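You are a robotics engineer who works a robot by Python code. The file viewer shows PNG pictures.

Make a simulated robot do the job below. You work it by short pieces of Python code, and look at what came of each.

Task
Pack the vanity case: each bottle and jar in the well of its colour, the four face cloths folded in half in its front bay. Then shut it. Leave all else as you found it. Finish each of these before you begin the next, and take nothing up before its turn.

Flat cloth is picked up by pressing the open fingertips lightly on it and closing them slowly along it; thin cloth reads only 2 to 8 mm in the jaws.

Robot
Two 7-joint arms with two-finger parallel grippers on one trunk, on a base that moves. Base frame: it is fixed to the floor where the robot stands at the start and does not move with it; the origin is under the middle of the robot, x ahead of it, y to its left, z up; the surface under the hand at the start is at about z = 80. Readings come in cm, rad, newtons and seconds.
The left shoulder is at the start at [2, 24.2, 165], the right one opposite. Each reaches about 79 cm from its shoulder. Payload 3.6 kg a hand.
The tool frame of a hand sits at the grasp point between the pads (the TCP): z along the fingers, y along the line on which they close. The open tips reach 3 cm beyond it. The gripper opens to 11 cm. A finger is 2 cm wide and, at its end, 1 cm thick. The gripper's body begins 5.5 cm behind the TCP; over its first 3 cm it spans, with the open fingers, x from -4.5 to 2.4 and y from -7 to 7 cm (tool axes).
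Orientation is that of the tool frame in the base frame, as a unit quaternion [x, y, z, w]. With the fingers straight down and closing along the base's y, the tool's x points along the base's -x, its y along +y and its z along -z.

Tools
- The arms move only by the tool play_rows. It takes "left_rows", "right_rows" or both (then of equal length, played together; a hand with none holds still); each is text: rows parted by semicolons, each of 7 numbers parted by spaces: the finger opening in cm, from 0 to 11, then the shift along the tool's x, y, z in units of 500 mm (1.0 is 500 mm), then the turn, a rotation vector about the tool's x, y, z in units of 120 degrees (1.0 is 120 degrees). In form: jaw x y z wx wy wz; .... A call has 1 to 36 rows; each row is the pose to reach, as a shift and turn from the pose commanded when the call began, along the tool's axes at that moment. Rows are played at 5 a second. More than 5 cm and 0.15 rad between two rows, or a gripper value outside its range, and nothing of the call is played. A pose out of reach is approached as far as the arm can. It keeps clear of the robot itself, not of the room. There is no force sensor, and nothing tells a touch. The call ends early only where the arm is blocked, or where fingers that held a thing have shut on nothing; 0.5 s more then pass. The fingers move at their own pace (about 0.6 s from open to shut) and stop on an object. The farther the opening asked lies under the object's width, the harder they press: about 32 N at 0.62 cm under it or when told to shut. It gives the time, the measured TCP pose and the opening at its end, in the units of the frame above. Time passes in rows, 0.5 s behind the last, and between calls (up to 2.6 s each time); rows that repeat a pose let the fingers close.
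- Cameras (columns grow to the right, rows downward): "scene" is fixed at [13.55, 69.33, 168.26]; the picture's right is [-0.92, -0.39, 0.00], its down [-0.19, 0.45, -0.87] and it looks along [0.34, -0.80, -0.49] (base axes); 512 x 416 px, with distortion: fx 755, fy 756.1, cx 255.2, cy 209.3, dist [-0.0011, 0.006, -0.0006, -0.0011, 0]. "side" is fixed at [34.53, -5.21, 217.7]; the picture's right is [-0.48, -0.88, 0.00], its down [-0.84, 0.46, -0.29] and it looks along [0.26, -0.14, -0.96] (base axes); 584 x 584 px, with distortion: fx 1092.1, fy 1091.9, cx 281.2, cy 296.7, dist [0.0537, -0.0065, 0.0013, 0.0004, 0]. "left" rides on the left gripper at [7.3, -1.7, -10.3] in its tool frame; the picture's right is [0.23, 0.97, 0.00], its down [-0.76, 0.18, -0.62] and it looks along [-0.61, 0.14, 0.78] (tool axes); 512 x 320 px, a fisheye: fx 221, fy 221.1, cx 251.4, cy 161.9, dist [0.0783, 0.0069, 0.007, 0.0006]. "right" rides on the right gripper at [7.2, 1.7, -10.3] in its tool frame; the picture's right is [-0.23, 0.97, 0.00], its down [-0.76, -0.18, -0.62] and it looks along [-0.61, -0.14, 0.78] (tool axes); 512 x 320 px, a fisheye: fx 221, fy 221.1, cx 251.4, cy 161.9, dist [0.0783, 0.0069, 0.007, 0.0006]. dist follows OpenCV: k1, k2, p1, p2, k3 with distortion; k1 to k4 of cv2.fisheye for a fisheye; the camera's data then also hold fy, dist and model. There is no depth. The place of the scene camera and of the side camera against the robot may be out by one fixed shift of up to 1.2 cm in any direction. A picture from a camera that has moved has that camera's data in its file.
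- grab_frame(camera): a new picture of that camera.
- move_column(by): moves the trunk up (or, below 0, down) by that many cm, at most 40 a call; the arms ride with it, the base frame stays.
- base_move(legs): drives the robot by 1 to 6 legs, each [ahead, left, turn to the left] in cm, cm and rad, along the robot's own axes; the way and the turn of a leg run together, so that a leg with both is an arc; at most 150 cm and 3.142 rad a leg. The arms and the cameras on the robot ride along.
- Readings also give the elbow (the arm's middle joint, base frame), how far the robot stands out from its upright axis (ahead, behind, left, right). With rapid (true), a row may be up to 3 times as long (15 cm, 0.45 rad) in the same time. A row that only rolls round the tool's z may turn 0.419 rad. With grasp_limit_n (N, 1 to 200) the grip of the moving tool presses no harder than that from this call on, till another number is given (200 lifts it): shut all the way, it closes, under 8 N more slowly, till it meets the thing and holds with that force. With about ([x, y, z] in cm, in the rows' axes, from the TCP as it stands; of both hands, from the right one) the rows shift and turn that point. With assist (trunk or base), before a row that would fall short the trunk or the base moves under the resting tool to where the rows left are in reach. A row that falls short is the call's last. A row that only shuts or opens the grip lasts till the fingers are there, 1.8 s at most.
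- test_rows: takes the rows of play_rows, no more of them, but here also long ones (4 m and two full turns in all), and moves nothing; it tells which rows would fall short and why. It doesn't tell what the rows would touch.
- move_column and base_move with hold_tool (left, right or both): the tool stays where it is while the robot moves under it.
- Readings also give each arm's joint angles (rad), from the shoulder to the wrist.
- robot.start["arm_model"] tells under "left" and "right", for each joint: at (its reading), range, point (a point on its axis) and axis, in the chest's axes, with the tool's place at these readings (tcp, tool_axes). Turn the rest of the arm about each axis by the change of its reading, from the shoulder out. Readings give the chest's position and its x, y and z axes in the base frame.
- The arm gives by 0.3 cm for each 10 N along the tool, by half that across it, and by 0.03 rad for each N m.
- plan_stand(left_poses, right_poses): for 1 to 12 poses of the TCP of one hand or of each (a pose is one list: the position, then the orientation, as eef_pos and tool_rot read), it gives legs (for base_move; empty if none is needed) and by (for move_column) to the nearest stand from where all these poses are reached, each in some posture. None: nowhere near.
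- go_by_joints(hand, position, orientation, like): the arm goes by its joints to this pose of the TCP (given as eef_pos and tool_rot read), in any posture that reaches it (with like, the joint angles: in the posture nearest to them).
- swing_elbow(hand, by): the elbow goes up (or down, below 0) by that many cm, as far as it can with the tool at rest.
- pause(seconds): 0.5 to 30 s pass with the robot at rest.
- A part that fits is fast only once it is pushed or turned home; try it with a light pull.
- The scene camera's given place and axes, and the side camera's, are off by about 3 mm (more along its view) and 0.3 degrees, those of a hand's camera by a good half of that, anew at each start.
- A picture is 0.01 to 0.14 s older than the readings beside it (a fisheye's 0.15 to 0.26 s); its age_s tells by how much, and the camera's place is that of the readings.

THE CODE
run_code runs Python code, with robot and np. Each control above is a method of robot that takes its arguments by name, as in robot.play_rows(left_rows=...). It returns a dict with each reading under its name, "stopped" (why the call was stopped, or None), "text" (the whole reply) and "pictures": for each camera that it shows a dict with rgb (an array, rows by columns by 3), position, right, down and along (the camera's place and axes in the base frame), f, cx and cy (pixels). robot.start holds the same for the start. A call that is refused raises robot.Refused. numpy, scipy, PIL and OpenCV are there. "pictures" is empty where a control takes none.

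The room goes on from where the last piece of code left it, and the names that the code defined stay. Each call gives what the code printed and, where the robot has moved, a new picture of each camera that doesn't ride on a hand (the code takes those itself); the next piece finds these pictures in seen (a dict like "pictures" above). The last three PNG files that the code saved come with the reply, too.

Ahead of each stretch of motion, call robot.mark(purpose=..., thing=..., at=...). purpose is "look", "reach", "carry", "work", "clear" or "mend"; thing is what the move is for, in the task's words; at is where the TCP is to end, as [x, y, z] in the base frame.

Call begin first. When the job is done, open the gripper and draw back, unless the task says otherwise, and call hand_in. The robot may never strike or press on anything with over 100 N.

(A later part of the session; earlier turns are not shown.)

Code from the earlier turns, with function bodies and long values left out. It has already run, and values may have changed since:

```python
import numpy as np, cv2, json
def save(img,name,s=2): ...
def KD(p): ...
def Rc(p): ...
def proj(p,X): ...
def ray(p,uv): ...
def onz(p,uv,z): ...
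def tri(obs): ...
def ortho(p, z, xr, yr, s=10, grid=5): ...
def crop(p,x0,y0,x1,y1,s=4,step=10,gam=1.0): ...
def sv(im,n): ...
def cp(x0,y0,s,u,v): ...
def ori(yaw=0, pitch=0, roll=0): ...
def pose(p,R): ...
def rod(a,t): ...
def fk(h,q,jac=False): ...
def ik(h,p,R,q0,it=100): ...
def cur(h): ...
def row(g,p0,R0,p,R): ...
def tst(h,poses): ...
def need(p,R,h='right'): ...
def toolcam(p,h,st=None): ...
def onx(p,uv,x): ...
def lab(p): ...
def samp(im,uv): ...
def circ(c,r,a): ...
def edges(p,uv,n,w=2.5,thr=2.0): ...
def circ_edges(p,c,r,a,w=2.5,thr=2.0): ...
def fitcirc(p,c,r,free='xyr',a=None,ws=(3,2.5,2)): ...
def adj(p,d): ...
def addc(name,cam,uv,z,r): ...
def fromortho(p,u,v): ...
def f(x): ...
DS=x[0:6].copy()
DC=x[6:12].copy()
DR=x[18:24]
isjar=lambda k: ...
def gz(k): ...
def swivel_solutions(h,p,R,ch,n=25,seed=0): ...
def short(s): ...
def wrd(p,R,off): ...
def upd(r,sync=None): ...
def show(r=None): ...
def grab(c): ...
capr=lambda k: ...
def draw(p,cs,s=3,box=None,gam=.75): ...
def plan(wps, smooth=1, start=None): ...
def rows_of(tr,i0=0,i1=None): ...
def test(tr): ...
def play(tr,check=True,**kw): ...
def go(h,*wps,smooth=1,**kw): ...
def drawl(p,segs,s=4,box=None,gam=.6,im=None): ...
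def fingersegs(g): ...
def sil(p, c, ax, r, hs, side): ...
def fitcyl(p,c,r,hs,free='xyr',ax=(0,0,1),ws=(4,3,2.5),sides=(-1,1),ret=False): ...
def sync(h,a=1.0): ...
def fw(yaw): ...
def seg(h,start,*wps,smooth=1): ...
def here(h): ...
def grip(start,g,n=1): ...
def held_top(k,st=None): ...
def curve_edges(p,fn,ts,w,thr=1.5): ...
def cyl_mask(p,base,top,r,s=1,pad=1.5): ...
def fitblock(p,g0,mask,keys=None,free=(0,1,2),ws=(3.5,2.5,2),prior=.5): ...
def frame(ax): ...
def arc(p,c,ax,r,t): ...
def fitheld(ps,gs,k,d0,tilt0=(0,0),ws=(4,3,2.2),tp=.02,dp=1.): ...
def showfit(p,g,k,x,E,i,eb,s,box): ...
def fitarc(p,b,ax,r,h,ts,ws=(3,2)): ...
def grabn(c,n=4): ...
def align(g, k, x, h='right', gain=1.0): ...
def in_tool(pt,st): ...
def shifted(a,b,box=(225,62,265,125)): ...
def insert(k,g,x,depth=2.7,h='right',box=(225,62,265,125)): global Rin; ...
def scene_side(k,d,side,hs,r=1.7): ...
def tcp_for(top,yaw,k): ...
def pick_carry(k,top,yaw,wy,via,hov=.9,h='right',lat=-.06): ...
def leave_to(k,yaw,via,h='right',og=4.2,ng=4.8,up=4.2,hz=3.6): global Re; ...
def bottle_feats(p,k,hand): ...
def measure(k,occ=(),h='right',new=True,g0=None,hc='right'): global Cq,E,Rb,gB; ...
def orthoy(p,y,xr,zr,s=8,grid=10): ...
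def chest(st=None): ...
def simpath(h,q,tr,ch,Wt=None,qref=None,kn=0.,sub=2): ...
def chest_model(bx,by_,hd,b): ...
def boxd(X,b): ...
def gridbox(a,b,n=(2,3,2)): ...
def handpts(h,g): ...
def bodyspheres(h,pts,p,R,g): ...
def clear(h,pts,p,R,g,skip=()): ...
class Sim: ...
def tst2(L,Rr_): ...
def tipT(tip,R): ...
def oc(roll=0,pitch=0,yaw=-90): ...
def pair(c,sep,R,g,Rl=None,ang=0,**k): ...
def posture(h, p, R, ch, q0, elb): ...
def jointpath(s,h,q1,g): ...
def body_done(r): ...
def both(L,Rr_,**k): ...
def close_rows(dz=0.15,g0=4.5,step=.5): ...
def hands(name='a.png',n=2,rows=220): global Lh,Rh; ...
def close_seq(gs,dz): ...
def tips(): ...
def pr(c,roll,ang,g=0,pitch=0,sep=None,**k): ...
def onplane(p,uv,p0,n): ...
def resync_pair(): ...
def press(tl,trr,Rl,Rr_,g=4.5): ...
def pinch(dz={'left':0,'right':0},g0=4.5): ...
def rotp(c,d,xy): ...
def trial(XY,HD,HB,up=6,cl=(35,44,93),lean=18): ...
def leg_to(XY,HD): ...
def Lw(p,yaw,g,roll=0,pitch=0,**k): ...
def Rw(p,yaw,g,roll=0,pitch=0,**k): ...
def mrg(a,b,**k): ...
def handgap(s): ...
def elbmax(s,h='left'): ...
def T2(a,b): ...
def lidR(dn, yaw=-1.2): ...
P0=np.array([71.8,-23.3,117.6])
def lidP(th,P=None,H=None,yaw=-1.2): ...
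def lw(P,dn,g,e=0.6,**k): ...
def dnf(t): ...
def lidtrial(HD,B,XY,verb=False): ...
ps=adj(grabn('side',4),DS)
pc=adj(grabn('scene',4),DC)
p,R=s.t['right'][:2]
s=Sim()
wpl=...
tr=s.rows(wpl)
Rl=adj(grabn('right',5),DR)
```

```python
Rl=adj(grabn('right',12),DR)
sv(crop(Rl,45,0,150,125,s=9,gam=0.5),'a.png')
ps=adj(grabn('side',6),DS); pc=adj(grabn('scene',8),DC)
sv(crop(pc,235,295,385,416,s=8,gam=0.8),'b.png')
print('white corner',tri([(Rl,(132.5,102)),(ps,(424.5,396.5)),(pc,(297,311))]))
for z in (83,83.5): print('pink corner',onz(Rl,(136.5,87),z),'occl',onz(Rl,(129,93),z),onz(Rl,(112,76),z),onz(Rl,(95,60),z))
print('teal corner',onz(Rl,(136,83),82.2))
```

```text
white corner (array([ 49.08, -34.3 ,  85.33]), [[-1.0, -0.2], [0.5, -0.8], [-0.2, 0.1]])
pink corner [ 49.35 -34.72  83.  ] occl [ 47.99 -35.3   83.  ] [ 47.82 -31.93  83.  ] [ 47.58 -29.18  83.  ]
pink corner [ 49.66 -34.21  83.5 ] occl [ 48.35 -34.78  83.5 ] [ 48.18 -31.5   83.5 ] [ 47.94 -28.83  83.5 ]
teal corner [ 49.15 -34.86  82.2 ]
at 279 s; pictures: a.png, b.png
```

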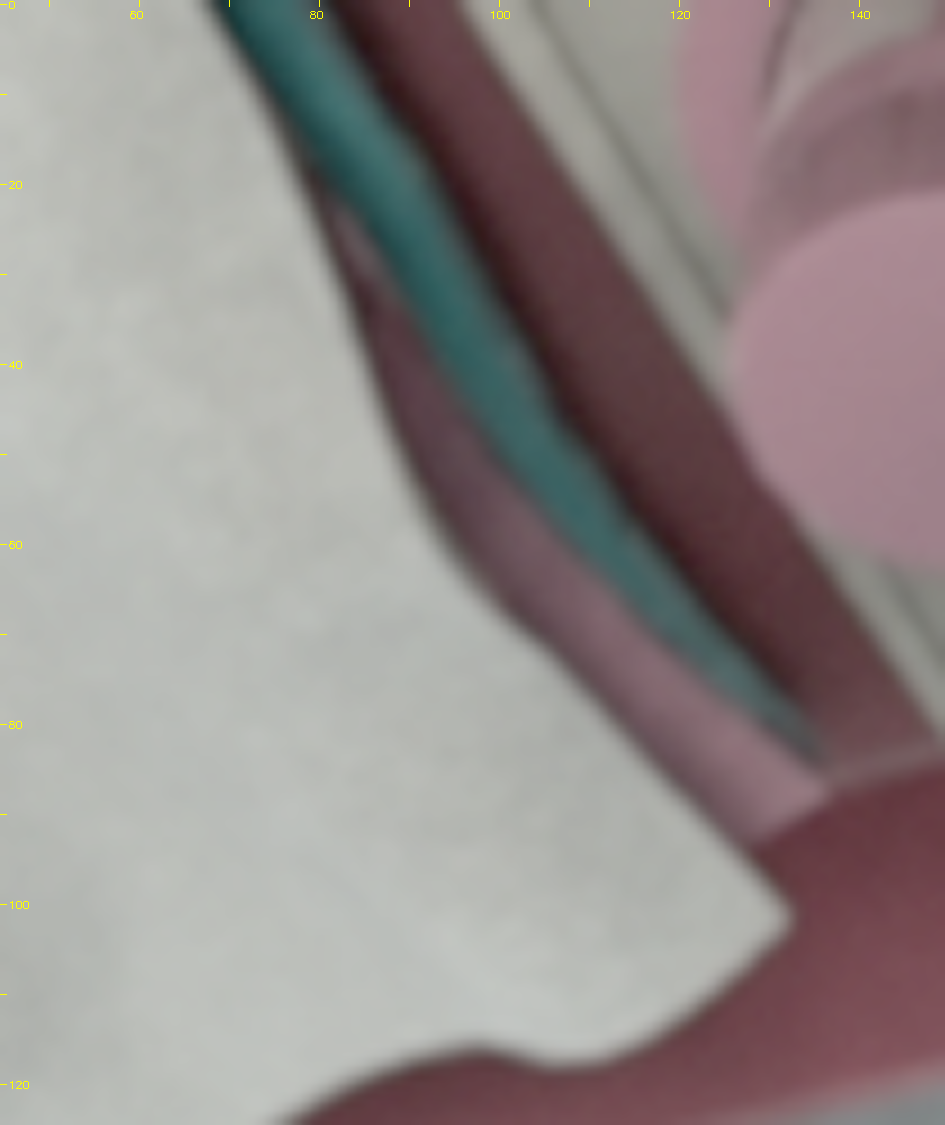

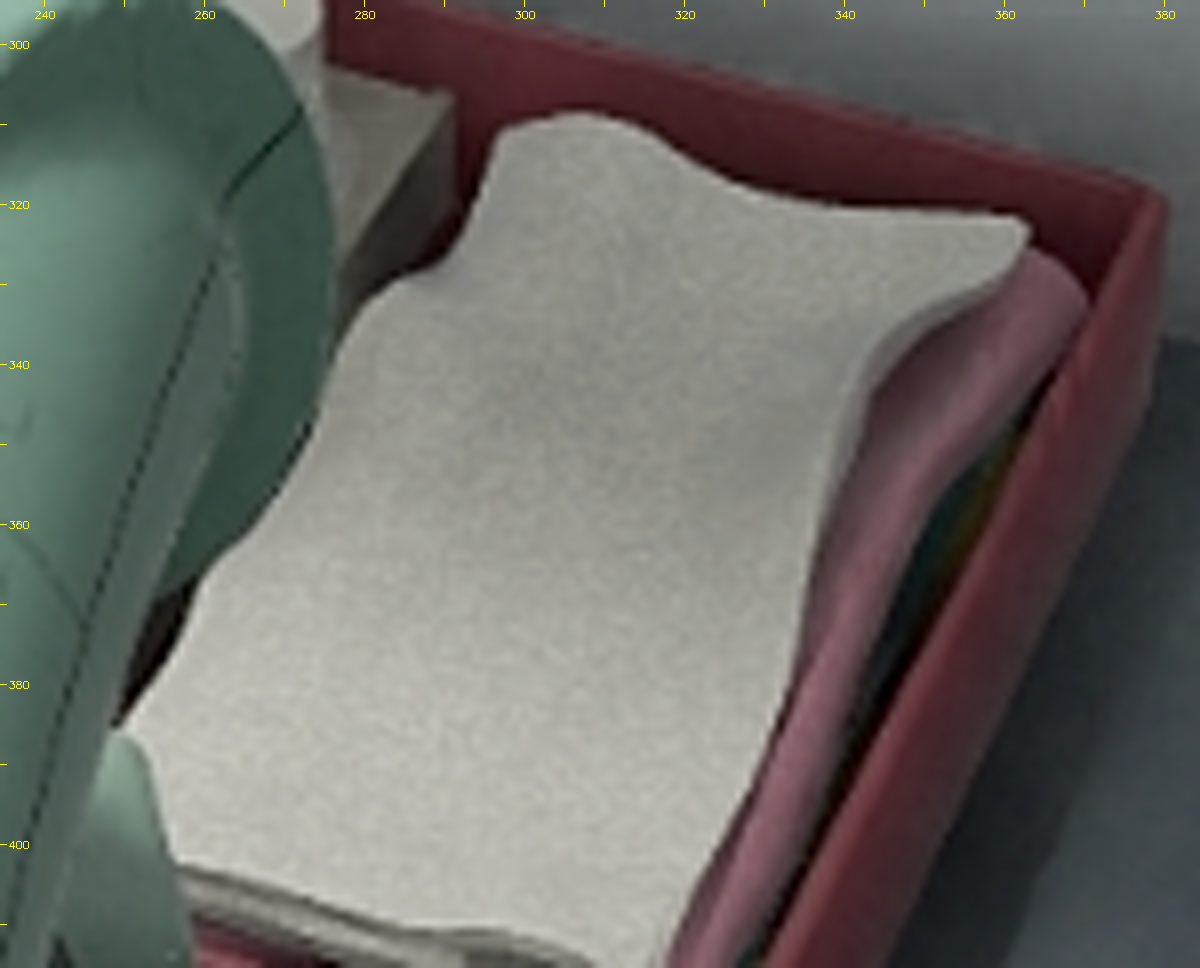

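```python
def prof(sidepl,scenepl):
    sp=np.array(sidepl,float); t=np.linspace(0,len(sp)-1,200); S=np.c_[np.interp(t,range(len(sp)),sp[:,0]),np.interp(t,range(len(sp)),sp[:,1])]
    out=[]
    for uv in scenepl:
        zs=np.linspace(80,90,201); X=np.array([onz(pc,uv,z) for z in zs]); U=proj(ps,X)
        D=np.linalg.norm(U[:,None]-S[None],axis=2).min(1); i=D.argmin(); out.append(np.r_[X[i],D[i]])
    return np.round(out,1)
print('pink'); print(prof([(423.5,395),(436,413),(449,432),(463,448),(481,465)],[(294.5,319.5),(302,318.3),(308,317.7),(314,318.5),(322,321.5),(338,323.7),(346,323),(352,321)]))
print('white'); print(prof([(424.5,396.5),(437,412),(451,434),(466,456),(483,478)],[(297,310.5),(303,309),(309,308.7),(315,311),(323,316),(335,319.5),(350,320.5),(361,321)]))
print('white hem'); print(prof([(250,488),(285,469),(315,450),(345,436),(368,423),(395,415),(424.5,396.5)],[(249,385),(257,375),(260,366),(267,359),(274,348),(277,338),(282,330),(290,327),(294,320),(297,311)]))
```

```text
pink
[[ 49.6 -34.7  83.    0.7]
 [ 48.2 -34.6  83.8   0.2]
 [ 47.  -34.6  84.2   0.2]
 [ 45.9 -34.6  84.4   0.1]
 [ 44.4 -34.8  84.    0. ]
 [ 41.6 -35.2  84.1   0.1]
 [ 40.2 -35.6  84.4   0.1]
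 [ 39.2 -35.7  85.1   0.1]]
white
[[ 49.  -34.1  85.6   0.1]
 [ 47.9 -34.2  86.2   0.1]
 [ 46.8 -34.2  86.6   0.2]
 [ 45.7 -34.4  86.3   0.2]
 [ 44.2 -34.6  85.5   0.1]
 [ 42.  -34.7  85.2   0.2]
 [ 39.3 -34.8  85.8   0.2]
 [ 37.4 -35.   86.2   0.1]]
white hem
[[ 49.6 -13.9  84.8   0.1]
 [ 49.9 -17.9  83.5   0.2]
 [ 49.8 -19.   84.6   0.1]
 [ 49.8 -21.9  83.8   0.1]
 [ 49.7 -24.8  83.9   0.2]
 [ 49.5 -25.7  85.5   0.2]
 [ 49.2 -27.3  86.1   0.2]
 [ 48.9 -30.4  84.6   0.1]
 [ 49.  -32.8  84.4   0.1]
 [ 49.  -34.2  85.4   0.2]]
at 279 s; pictures: none, as the robot has not moved
```

```python
print('tab top L',T2((225.5,195),(132.3,156)),'top R',T2((276.5,170.5),(152,142)))
print('tab foot L',T2((229,207),(136,168.5)),'foot R',T2((280,182.5),(155.3,153.5)))
print('hinge L',onz(ps,(217.5,358.5),86.2),'hinge R',onz(ps,(345.5,294),86.2), onz(Rl,(281,55),86.2))
print('hinge R tri',tri([(ps,(345.5,294)),(Rl,(281,55))]))
def arcsim(s):
    ymin=0;q4m=0;j6=9
    for t in np.arange(6,97,6):
        s.rows([lw(lidP(t),dnf(t),0,n=2)],smooth=0)
        q=s.q['right']; ymin=min(ymin,s.el_right[1]); q4m=max(q4m,q[3]); j6=min(j6,abs(q[5]))
    print('ymin %.1f q4max %.2f j6min %.2f'%(ymin,q4m,j6)); s.rep('arc',5)
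s=Sim()
wpt=[Rw((59.5,-24,103),-60,7.5,roll=18,pitch=10,v=3.5),lw((61,-22.5,119),50,8,v=4),lw(P0+np.array([-3.5,0,4.8]),54,8,v=3)]
tr=s.rows(wpt); s.rep('totab',5)
s.rows([lw(P0,55,8,v=2)]); s.rep('grasp',5); arcsim(s)
```

```text
tab top L (array([ 71.91, -20.36, 117.91]), [[0.2, 0.2], [-0.1, -0.0]]) top R (array([ 71.71, -25.99, 117.98]), [[0.6, 0.5], [-0.4, -0.1]])
tab foot L (array([ 71.41, -20.36, 115.86]), [[0.0, 0.0], [0.1, 0.0]]) foot R (array([ 71.21, -26.06, 116.  ]), [[0.0, 0.0], [0.0, 0.0]])
hinge L [ 65.31 -14.11  86.2 ] hinge R [ 64.91 -32.09  86.2 ] [ 65.31 -31.68  86.2 ]
hinge R tri (array([ 65.25, -32.18,  85.69]), [[-0.9, -1.4], [-2.2, 0.2]])
-- totab hd 7 b 29
   left tcp [ 43.6  18.7 102.4] elbow [ 29.  43. 122.] q [ 1.15  0.05 -1.52  1.51  1.52 -2.04  1.02] j6max 2.04 q4 1.51-1.51 err 0.00 lim 0.46
   right tcp [ 66.9 -23.3 124.3] elbow [ 31. -25. 125.] q [ 1.03  0.73 -0.28  1.3   1.29 -1.89  0.74] j6max 1.89 q4 0.94-1.74 err 0.00 lim 0.77
   near: {'r:hand/lidT': 2.4, 'r:hand/bottles': 3.8, 'r:upper/rwall': 4.7}
-- grasp hd 7 b 29
   left tcp [ 43.6  18.7 102.4] elbow [ 29.  43. 122.] q [ 1.15  0.05 -1.52  1.51  1.52 -2.04  1.02] j6max 2.04 q4 1.51-1.51 err 0.00 lim 0.46
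   right tcp [ 70.4 -23.3 119.6] elbow [ 32. -22. 125.] q [ 1.07  0.65 -0.33  1.06  1.15 -1.67  0.57] j6max 1.85 q4 1.06-1.27 err 0.00 lim 1.01
   near: {'r:hand/lidT': -1.7, 'r:hand/lidB': 0.5, 'r:hand/bwall': 3.7}
ymin -34.1 q4max 2.36 j6min 0.61
-- arc hd 7 b 29
   left tcp [ 43.6  18.7 102.4] elbow [ 29.  43. 122.] q [ 1.15  0.05 -1.52  1.51  1.52 -2.04  1.02] j6max 2.04 q4 1.51-1.51 err 0.00 lim 0.46
   right tcp [ 31.6 -22.5  91. ] elbow [-10. -17. 112.] q [-0.7   0.23  0.39  2.02  0.75 -0.61 -0.05] j6max 1.98 q4 1.17-2.36 err 0.00 lim 0.15
   near: {'r:hand/lidT': -1.2, 'r:upper/rwall': -0.1, 'r:elbow/rwall': 0.4, 'r:hand/lidB': 1.9, 'r:hand/cfront': 2.4, 'r:fore/rwall': 3.8}
at 279 s; pictures: none, as the robot has not moved
```

```python
P0=np.array([71.72,-23.2,117.3]); HG=np.array([65.2,-23.1,86.1])
PRE=lw(P0+np.array([-3.5,0,4.8]),54,8,v=3)
def dnf(t): return float(np.interp(t,[0,30,55,75,96],[55,60,58,52,41]))
cands={'a':[Rw((58,-21,103),-50,7.5,roll=8,pitch=8,v=3.5),lw((60,-21,119),60,8,v=4),PRE],
 'b':[Rw((57,-17,104),-45,7.5,roll=15,pitch=15,v=3.5),lw((60,-17,119),55,8,v=4),PRE],
 'c':[Rw((58,-24,103),-40,7.5,roll=5,pitch=25,v=3.5),lw((60,-23,119),50,8,v=4),PRE],
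 'd':[Rw((59.5,-24,103),-70,7.5,roll=30,pitch=10,v=3.5),lw((61,-22.5,119),40,8,v=4),PRE]}
for k,w in cands.items():
    s=Sim(); s.rows(w); print(k,np.round(s.el_right,1),np.round(s.q['right'],2),{a:round(b,1) for a,b in s.mc.items() if b<4}, s.info['right']['j6'])
    s.rows([lw(P0,55,8,v=2)])
    ymin=0
    for t in np.arange(6,97,6):
        s.rows([lw(lidP(t),dnf(t),0,n=2)],smooth=0); ymin=min(ymin,s.el_right[1])
    print('   ymin',ymin)
```

```text
a [ 31.3 -23.2 123.7] [ 1.    0.66 -0.17  1.31  1.23 -1.95  0.72] {('right', 'hand', 'bottles'): np.float64(3.7), ('right', 'hand', 'lidT'): np.float64(2.1)} 2.2232518231995972
   ymin -30.717873358965072
b [ 30.9 -24.3 124.5] [ 1.01  0.71 -0.25  1.31  1.27 -1.9   0.74] {('right', 'hand', 'bottles'): np.float64(3.7), ('right', 'hand', 'lidT'): np.float64(2.1)} 2.0712477721145146
   ymin -33.086849175784316
c [ 30.4 -25.4 125.4] [ 1.03  0.76 -0.34  1.31  1.32 -1.85  0.76] {('right', 'upper', 'rwall'): np.float64(3.0), ('right', 'elbow', 'rwall'): np.float64(3.5), ('right', 'hand', 'bottles'): np.float64(3.6), ('right', 'hand', 'lidT'): np.float64(2.1)} 1.8629445546055845
   ymin -35.615232300285626
d [ 30.2 -26.  125.9] [ 1.05  0.79 -0.39  1.31  1.34 -1.82  0.77] {('right', 'upper', 'rwall'): np.float64(2.0), ('right', 'elbow', 'rwall'): np.float64(2.5), ('right', 'hand', 'bottles'): np.float64(3.7), ('right', 'hand', 'lidT'): np.float64(2.1)} 1.8185320651093764
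   ymin -36.9849421161845
at 279 s; pictures: none, as the robot has not moved
```

```python
cands={'e':[Rw((58,-21,103),-55,7.5,roll=0,pitch=3,v=3.5),lw((60.5,-21,118.5),68,8,v=4),PRE],
 'f':[Rw((58,-22,101),-65,7.5,roll=-3,pitch=2,v=3.5),Rw((59,-22,113),-35,8,roll=3,pitch=8,v=4),lw((62.5,-22.5,120.5),66,8,v=4),PRE]}
for k,w in cands.items():
    s=Sim(); s.rows(w); print(k,np.round(s.el_right,1),np.round(s.q['right'],2),{a:round(float(b),1) for a,b in s.mc.items() if b<5}, s.info['right']['j6'])
    s.rows([lw(P0,55,8,v=2)])
    ymin=0
    for t in np.arange(6,97,6):
        s.rows([lw(lidP(t),dnf(t),0,n=2)],smooth=0); ymin=min(ymin,s.el_right[1])
    print('   ymin',ymin, s.info['right'])
```

```text
e [ 31.9 -21.5 122.9] [ 0.99  0.59 -0.06  1.31  1.16 -2.01  0.68] {('right', 'hand', 'bottles'): 3.6, ('right', 'hand', 'lidT'): 2.1} 2.520608170416952
   ymin -27.16231560077415 {'j6': np.float64(2.520608170416952), 'q4': [np.float64(0.9057314351206918), np.float64(2.3604910228448066)], 'err': np.float64(2.0743102278679259e-13), 'lim': np.float64(0.15277897715519329)}
f [ 32.2 -20.6 122.6] [ 0.99  0.55 -0.01  1.31  1.12 -2.03  0.66] {('right', 'hand', 'bottles'): 3.5, ('right', 'hand', 'lidT'): 2.1} 2.7773100246707245
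   ymin -25.23851043426341 {'j6': np.float64(2.7773100246707245), 'q4': [np.float64(0.889077923273149), np.float64(2.3605011592115095)], 'err': np.float64(9.534471022786366e-12), 'lim': np.float64(0.08502997532927559)}
at 279 s; pictures: none, as the robot has not moved
```

```python
s=Sim()
wpt=[Rw((58,-21.5,103),-55,7.5,roll=0,pitch=3,v=3.5),lw((60.8,-21.5,118.5),66,8,v=4),PRE,dict(PRE,n=1)]
tr=s.rows(wpt); s.rep('totab',5)
robot.mark(purpose='reach',thing='lid of the vanity case, by its brass tab',at=[70.3,-23.2,119.3])
r=play(tr)
Rt=adj(grabn('right',6),DR)
ps=adj(grabn('side',3),DS); pc=adj(grabn('scene',3),DC)
sv(crop(Rt,130,20,390,250,s=4,gam=0.7),'a.png')
```

```text
-- totab hd 7 b 29
   left tcp [ 43.6  18.7 102.4] elbow [ 29.  43. 122.] q [ 1.15  0.05 -1.52  1.51  1.52 -2.04  1.02] j6max 2.04 q4 1.51-1.51 err 0.00 lim 0.46
   right tcp [ 66.8 -23.2 124. ] elbow [ 32. -22. 123.] q [ 0.99  0.6  -0.08  1.31  1.17 -2.    0.69] j6max 2.47 q4 0.91-1.53 err 0.00 lim 0.39
   near: {'r:hand/lidT': 2.1, 'r:hand/bottles': 3.6}
right rows 19 at [ 66.89 -23.14 123.97] err [ 0.08  0.03 -0.07] rot [ 0.07  0.36 -0.11] gap 7.79 elbow [31.8, -21.9, 122.99] t 282.9
at 283 s; pictures: scene, side, a.png
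```

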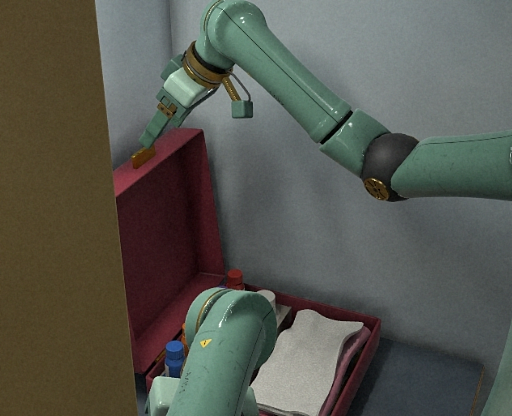

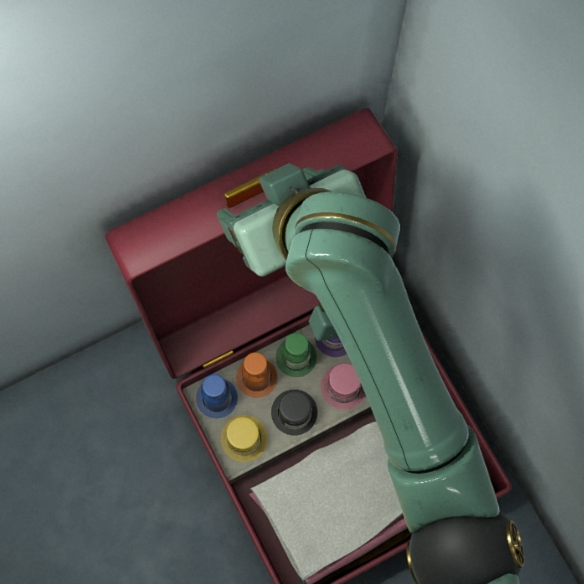

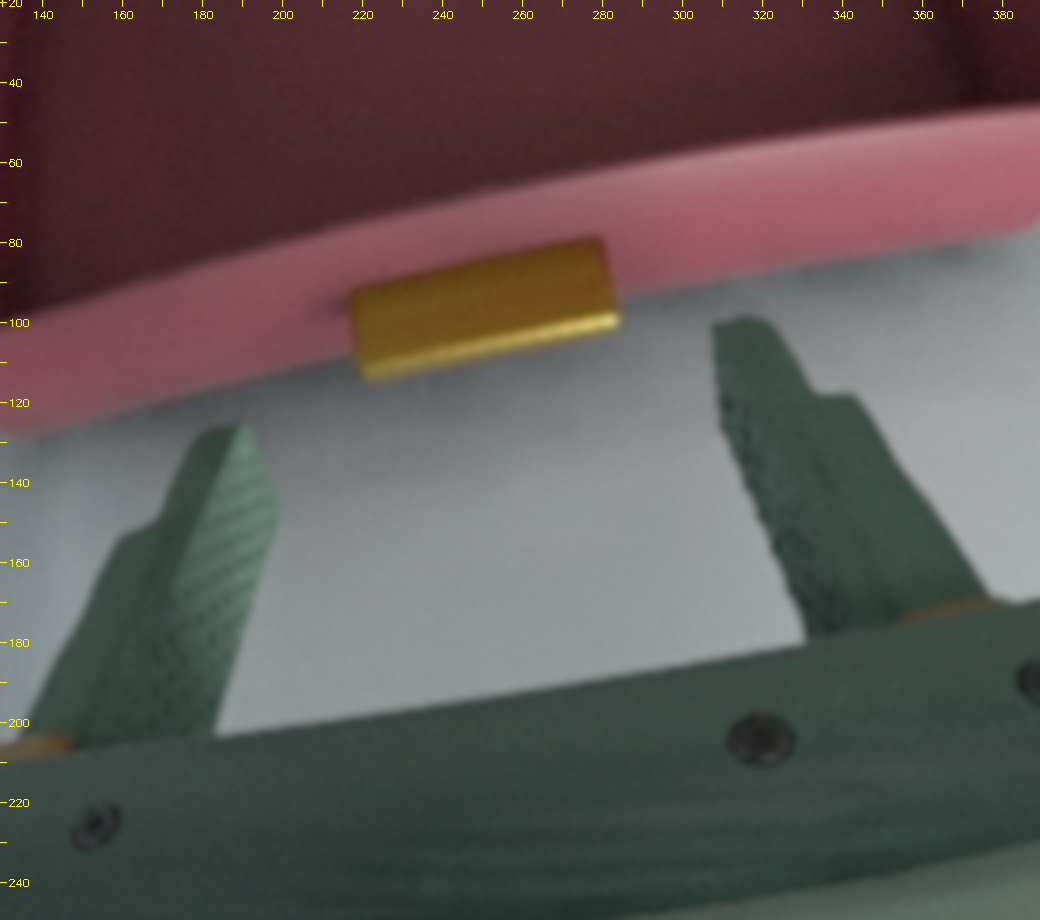

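```python
def onxp(p,uv,x):
    a=onz(p,uv,100.0); o=np.array(p['position']); d=a-o; return o+d*(x-o[0])/d[0]
for nm,uv,x in (('top R',(220.5,114.3),71.55),('top L',(284.5,101),71.7),('foot R',(217,91.3),71.2),('foot L',(279.5,78),71.35)):
    print(nm,onxp(Rt,uv,x))
print(tri([(Rt,(284,100)),(ps,(225.5,195)),(pc,(132.3,156))]))
print(tri([(Rt,(279.5,78)),(ps,(229,207)),(pc,(136,168.5))]))
# where the told fingertips show in the fixed cameras
p,R=cur('right')[:2]
tipsW=[p+R.apply([x,y*(7.79/2+0.5),3]) for y in (1,-1) for x in (-1,1)]
print(np.round(proj(pc,np.array(tipsW)),1),np.round(proj(ps,np.array(tipsW)),1))
sv(crop(pc,115,95,205,175,s=10),'b.png')
```

```text
top R [ 71.55 -26.01 118.28]
top L [ 71.7  -20.32 118.28]
foot R [ 71.2  -26.04 116.02]
foot L [ 71.35 -20.3  116.06]
(array([ 71.9 , -20.33, 117.98]), [[-0.2, -0.7], [-0.0, 0.1], [-0.2, -0.4]])
(array([ 71.39, -20.32, 115.95]), [[-0.4, -0.7], [-0.4, 0.1], [-0.1, -0.4]])
[[138.2 137.1]
 [148.2 146.2]
 [168.  116.5]
 [177.4 125. ]] [[220.9 206.2]
 [229.2 225.1]
 [303.9 166.2]
 [311.6 185.1]]
at 283 s; pictures: b.png
```

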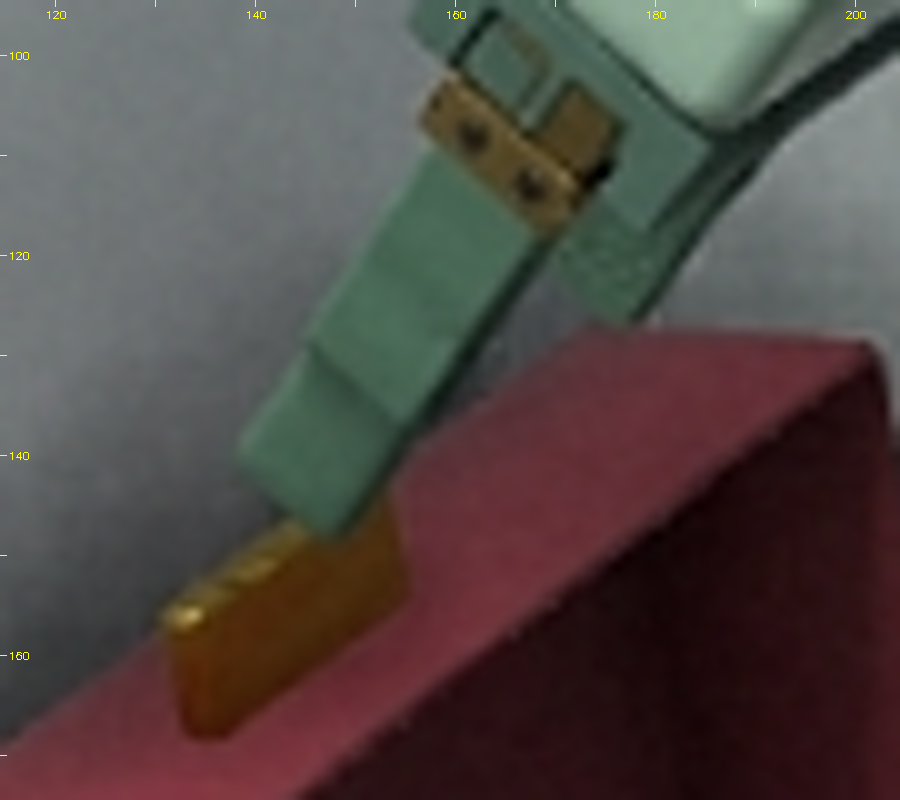

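```python
P0=np.array([71.78,-23.17,117.38]); HG=np.array([65.25,-23.05,86.05])
s=Sim()
tr=s.rows([lw(P0+np.array([-0.8,0,1.1]),55,7.5,e=0.55,v=1.6),lw(P0,55,7.2,e=0.55,v=0.7),lw(P0,55,7.2,e=0.55,n=1)]); s.rep('grasp',3)
r=play(tr)
tr=plan([lw(P0,55,0,e=0.55,n=1)],smooth=0)
r=play(tr,grasp_limit_n=16)
Rt=adj(grabn('right',4),DR); pc=adj(grabn('scene',4),DC)
sv(crop(Rt,130,20,390,250,s=4,gam=0.7),'a.png'); sv(crop(pc,105,115,195,195,s=10),'b.png')
```

```text
-- grasp hd 7 b 29
   left tcp [ 43.6  18.7 102.4] elbow [ 29.  43. 122.] q [ 1.15  0.05 -1.53  1.51  1.52 -2.04  1.02] j6max 2.04 q4 1.51-1.51 err 0.00 lim 0.46
   right tcp [ 70.4 -23.1 119.4] elbow [ 33. -20. 124.] q [ 1.04  0.56 -0.16  1.07  1.04 -1.74  0.52] j6max 1.96 q4 1.07-1.28 err 0.00 lim 0.90
   near: {'r:hand/lidT': -1.9, 'r:hand/lidB': 0.4}
right rows 7 at [ 70.42 -23.09 119.32] err [ 0.04  0.05 -0.07] rot [-0.13  0.09  0.08] gap 7.18 elbow [32.9, -20.4, 123.61] t 284.6
right rows 1 at [ 70.4  -23.25 119.34] err [ 0.02 -0.11 -0.05] rot [-0.17  0.09 -0.17] gap 6.0 elbow [32.9, -20.4, 123.61] t 285.6
at 286 s; pictures: scene, side, a.png, b.png
```

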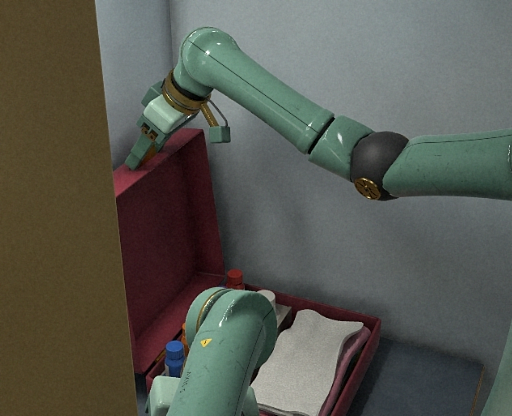

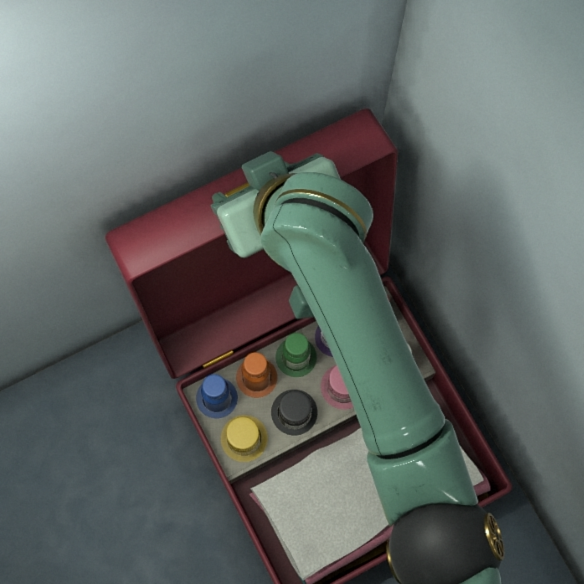

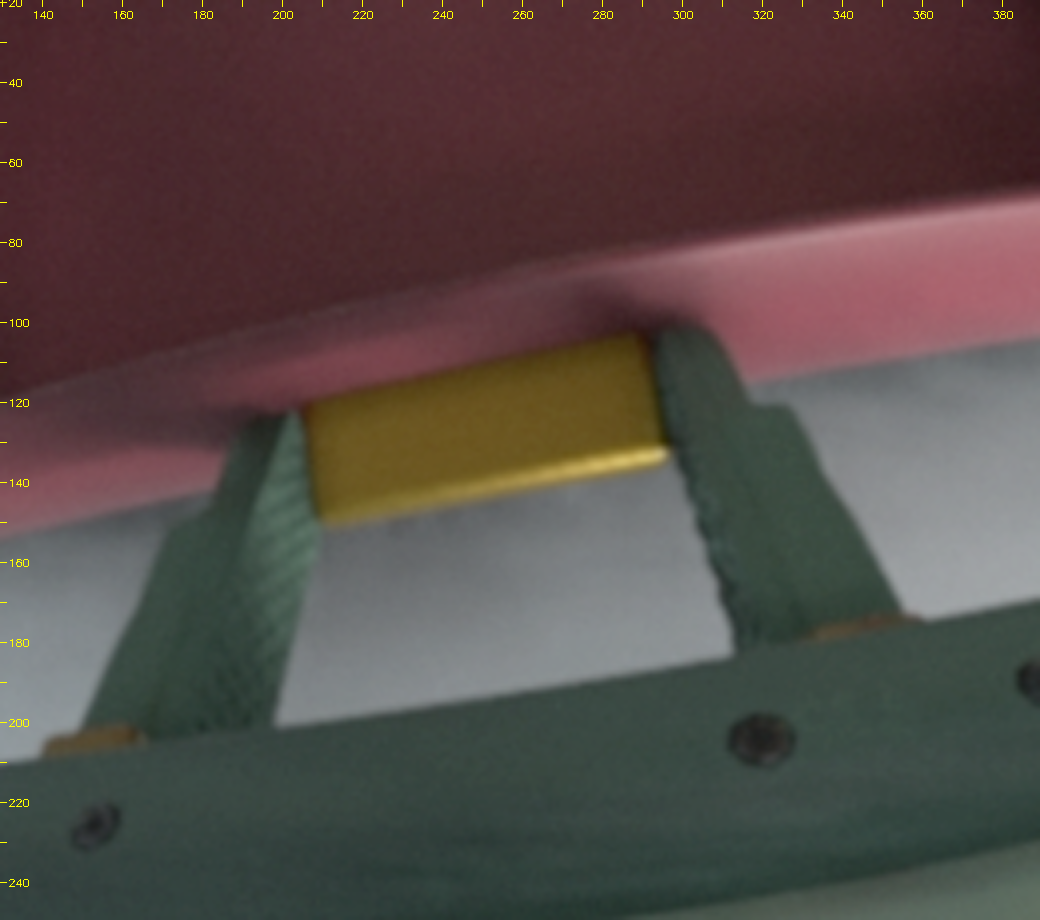

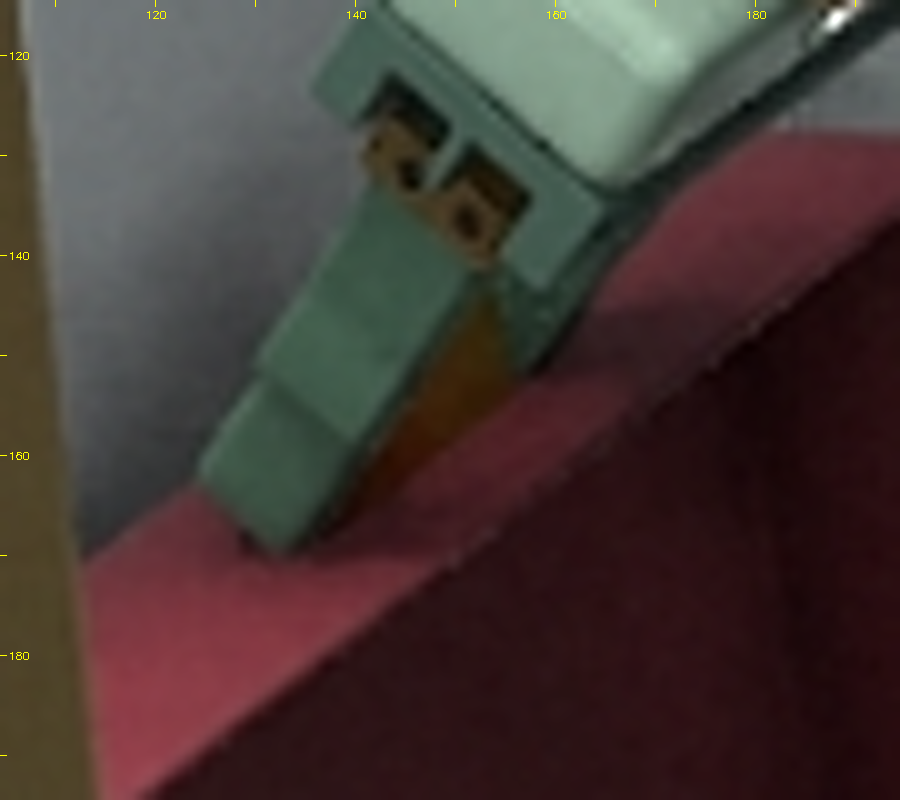

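```python
P0=P0+np.array([0,-0.1,0])
def arcrows(ts): return [lw(lidP(t),dnf(t),0,e=0.55,n=1) for t in ts]
ts=[1,3,6]+list(np.arange(9.5,45,3.5))+[47,48]
s=Sim(); tr=s.rows(arcrows(ts),smooth=0); s.rep('arc1',6)
robot.mark(purpose='work',thing='lid of the vanity case: shut it',at=[31.6,-22.6,90.6])
r=play(tr)
Rt=adj(grabn('right',3),DR); pc=adj(grabn('scene',3),DC)
sv(crop(Rt,130,20,390,250,s=4,gam=0.7),'a.png')
```

```text
-- arc1 hd 7 b 29
   left tcp [ 43.6  18.7 102.4] elbow [ 29.  43. 122.] q [ 1.15  0.06 -1.52  1.51  1.52 -2.04  1.02] j6max 2.04 q4 1.51-1.51 err 0.00 lim 0.46
   right tcp [ 45.1 -22.7 114. ] elbow [ 13. -27. 112.] q [ 0.06  0.69  0.38  2.2   1.5  -2.21  1.04] j6max 2.27 q4 1.10-2.20 err 0.00 lim 0.31
   near: {'r:hand/lidT': -1.7, 'r:hand/lidB': 0.9, 'r:hand/bwall': 4.4, 'r:upper/rwall': 5.7}
right rows 16 at [ 45.17 -22.6  113.93] err [ 0.11  0.11 -0.03] rot [-0.21 -0.24 -0.17] gap 6.0 elbow [12.8, -26.9, 111.99] t 289.3
at 289 s; pictures: scene, side, a.png
```

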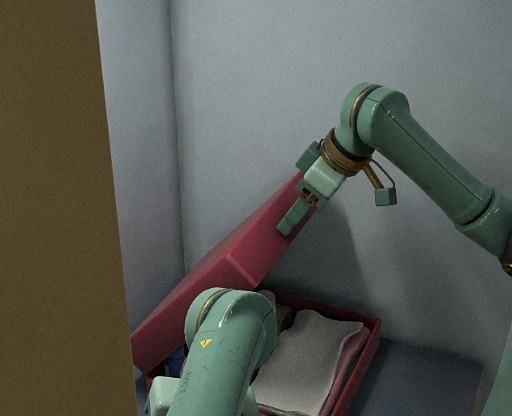

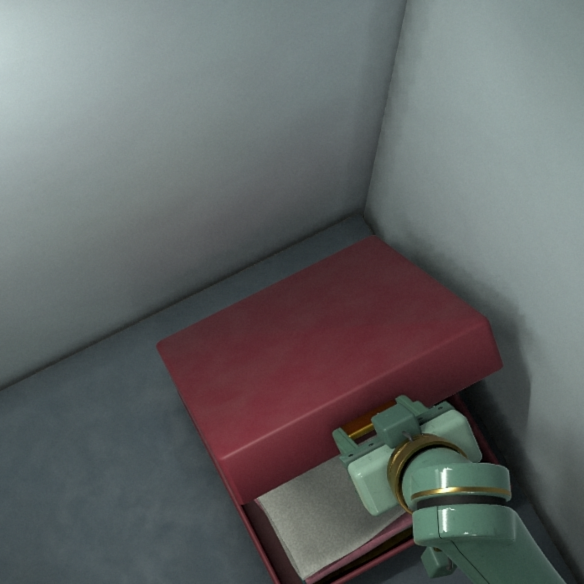

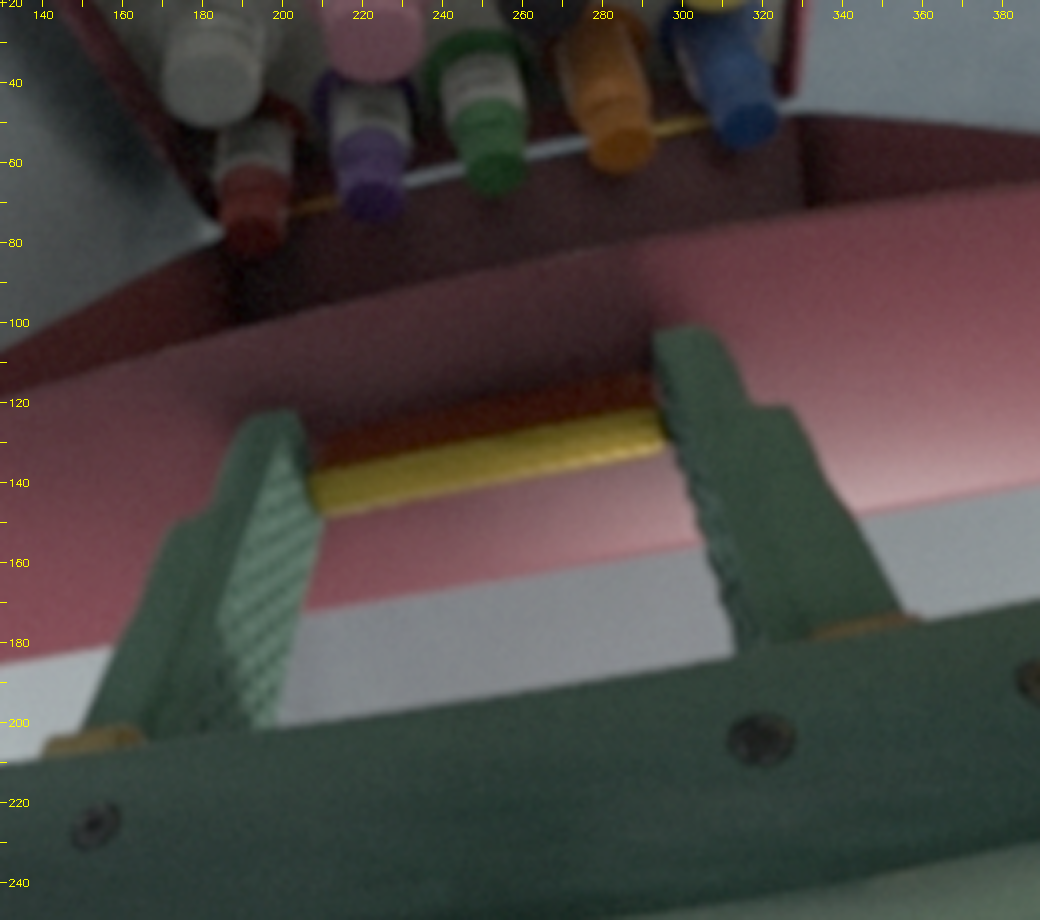

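```python
for X in ([71.55,-26.1,118.1],[72.2,-26.1,118.05],[71.3,-26.1,116.0],[71.65,-20.25,118.1],[72.3,-20.25,118.05]):
    print(np.round(proj(Rt,lidP(48,np.array(X))),1))
ts=[49,51,54]+list(np.arange(57.5,86,3.5))+[88.5,91,92.5,93.5,93.5]
s=Sim(); tr=s.rows(arcrows(ts),smooth=0); s.rep('arc2',6); print(test(tr))
```

```text
[[203.8 140.8]]
[[206.9 149.8]]
[[210.3 129.3]]
[[293.8 122.5]]
[[295.5 132.3]]
-- arc2 hd 7 b 29
   left tcp [ 43.6  18.7 102.4] elbow [ 29.  43. 122.] q [ 1.15  0.05 -1.53  1.51  1.52 -2.04  1.02] j6max 2.04 q4 1.51-1.51 err 0.00 lim 0.46
   right tcp [ 31.8 -22.4  92.3] elbow [ -8. -10. 108.] q [-0.56 -0.03  0.6   2.07  0.95 -0.93 -0.32] j6max 2.21 q4 2.07-2.36 err 0.00 lim 0.15
   near: {'r:hand/cfront': 3.5}
every row is in reach
at 289 s; pictures: scene, side
```

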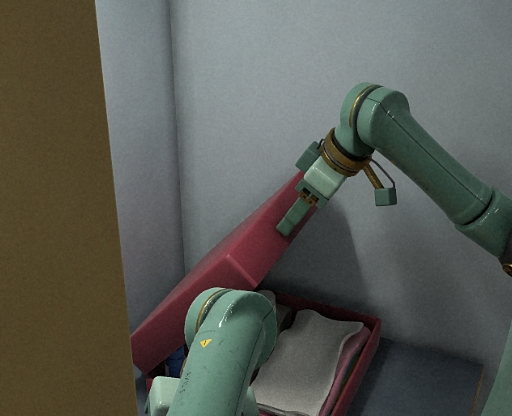

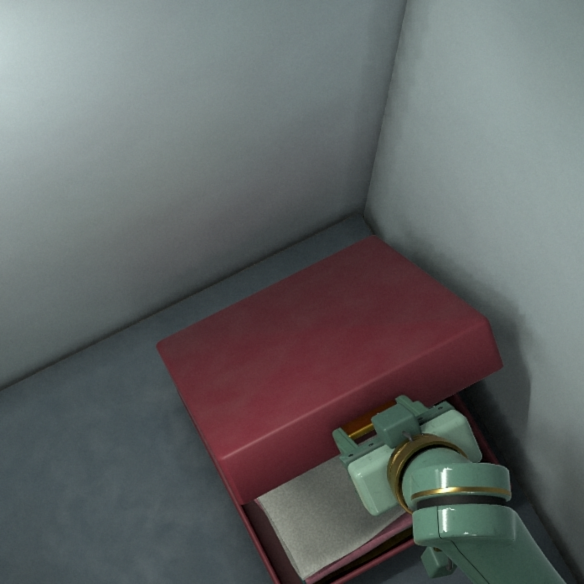

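```python
r=play(tr)
Rt=adj(grabn('right',3),DR); pc=adj(grabn('scene',3),DC)
sv(crop(Rt,40,0,470,230,s=2,step=40,gam=0.7),'a.png')
```

```text
right rows 17 at [ 31.92 -22.34  92.29] err [ 0.15  0.09 -0.02] rot [-0.26  0.05  0.08] gap 6.0 elbow [-8.31, -9.9, 108.5] t 292.9
at 293 s; pictures: scene, side, a.png
```

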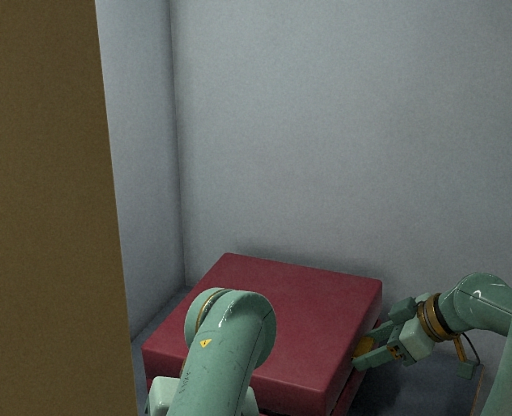

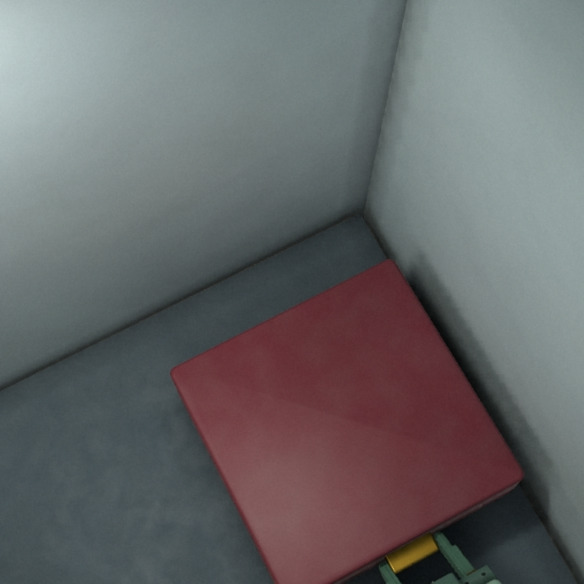

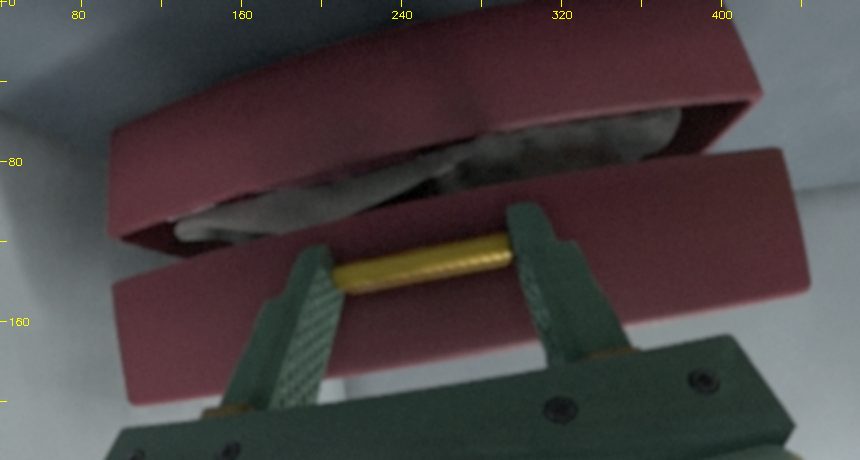

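```python
a=onxp(Rt,(420,46.5),35.2); b=onxp(Rt,(429.5,74.5),35.3); c=onxp(Rt,(94,119),34.6); d_=onxp(Rt,(96.5,142.5),34.7)
print(a,b,c,d_)
gap=((b[2]-a[2])+(d_[2]-c[2]))/2; dt=np.degrees(gap/30.4); print(gap,dt)
tend=93.5+dt
ts=list(np.linspace(93.5,tend,5)[1:])+[tend]
s=Sim(); tr=s.rows(arcrows(ts),smooth=0); s.rep('arc3',3)
r=play(tr)
Rt=adj(grabn('right',4),DR)
sv(crop(Rt,40,0,470,230,s=2,step=40,gam=0.7),'a.png')
```

```text
[35.2  -7.53 85.67] [35.3  -7.51 88.16] [ 34.6  -37.02  85.86] [ 34.7  -36.9   88.18]
2.4062704482677475 4.535169113578771
-- arc3 hd 7 b 29
   left tcp [ 43.6  18.7 102.4] elbow [ 30.  43. 122.] q [ 1.15  0.05 -1.53  1.51  1.52 -2.04  1.02] j6max 2.04 q4 1.51-1.51 err 0.00 lim 0.46
   right tcp [ 31.5 -22.4  89.7] elbow [ -8. -10. 109.] q [-0.57 -0.02  0.57  1.97  0.98 -0.79 -0.43] j6max 0.88 q4 1.97-2.05 err 0.00 lim 0.38
   near: {'r:hand/cfront': 1.8}
right rows 5 at [ 31.61 -22.32  90.04] err [0.14 0.11 0.29] rot [-0.25 -0.54  0.08] gap 5.97 elbow [-8.39, -10.21, 108.58] t 294.0
at 294 s; pictures: scene, side, a.png
```

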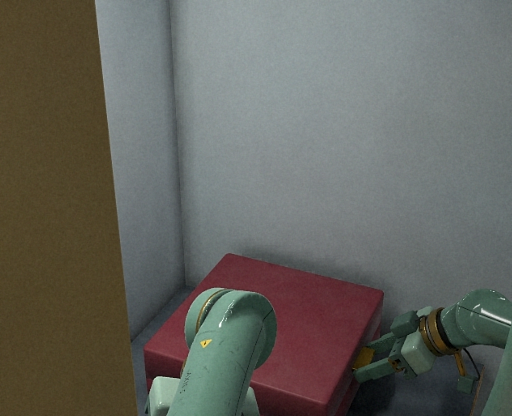

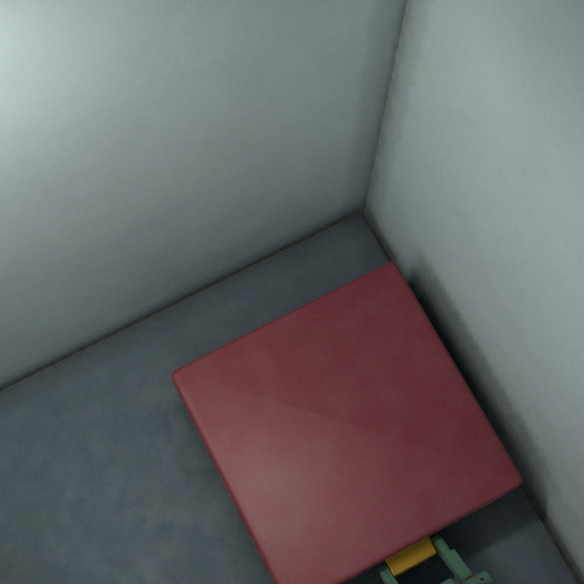

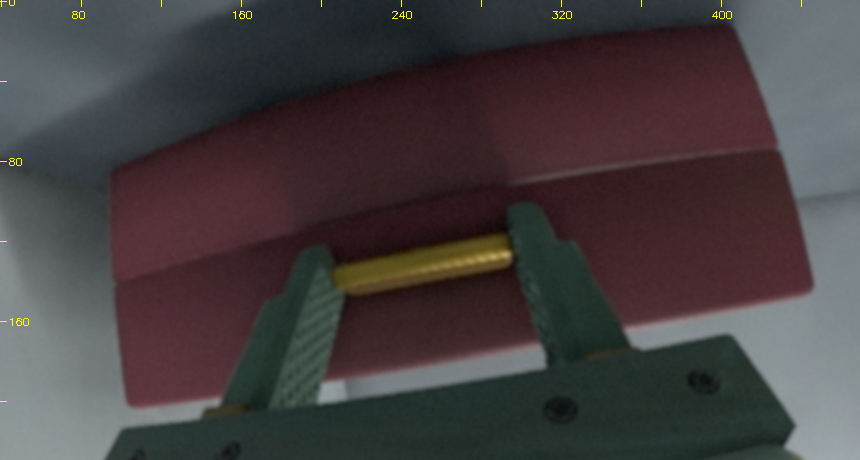

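```python
Pe=lidP(tend)+np.array([0.1,0.1,0.25])
s=Sim()
wp=[lw(Pe,41,8.2,e=0.55,n=2),lw(Pe+np.array([-3,0,2.2]),42,8.2,e=0.55,v=1.5),lw(Pe+np.array([-9,0,8]),50,8.2,e=0.55,v=2.6),lw(Pe+np.array([-9,0,8]),50,8.2,e=0.55,n=1)]
tr=s.rows(wp,smooth=0); s.rep('back',5); print(test(tr))
if s.info['right']['err']<0.05:
    robot.mark(purpose='clear',thing='lid of the vanity case',at=[float(v) for v in np.round(wp[-1]['right'][0],1)])
    r=play(tr,grasp_limit_n=200)
Rt=adj(grabn('right',4),DR); pc=adj(grabn('scene',4),DC); ps=adj(grabn('side',3),DS)
sv(crop(Rt,40,0,470,230,s=2,step=40,gam=0.7),'a.png'); sv(crop(pc,130,240,400,416,s=4,gam=0.7),'b.png')
```

```text
-- back hd 7 b 29
   left tcp [ 43.6  18.7 102.4] elbow [ 29.  43. 122.] q [ 1.15  0.05 -1.52  1.51  1.52 -2.04  1.02] j6max 2.04 q4 1.51-1.51 err 0.00 lim 0.45
   right tcp [ 22.8 -22.3  98.3] elbow [-16. -11. 115.] q [-0.87 -0.04  0.69  2.39  1.07 -1.11 -0.12] j6max 1.11 q4 1.98-2.39 err 0.00 lim 0.12
   near: {'r:hand/cfront': 1.7}
every row is in reach
right rows 9 at [ 22.86 -22.21  98.23] err [ 0.01  0.12 -0.04] rot [ 0.    0.12 -0.14] gap 8.17 elbow [-15.79, -10.19, 114.48] t 296.2
at 296 s; pictures: scene, side, a.png, b.png
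```

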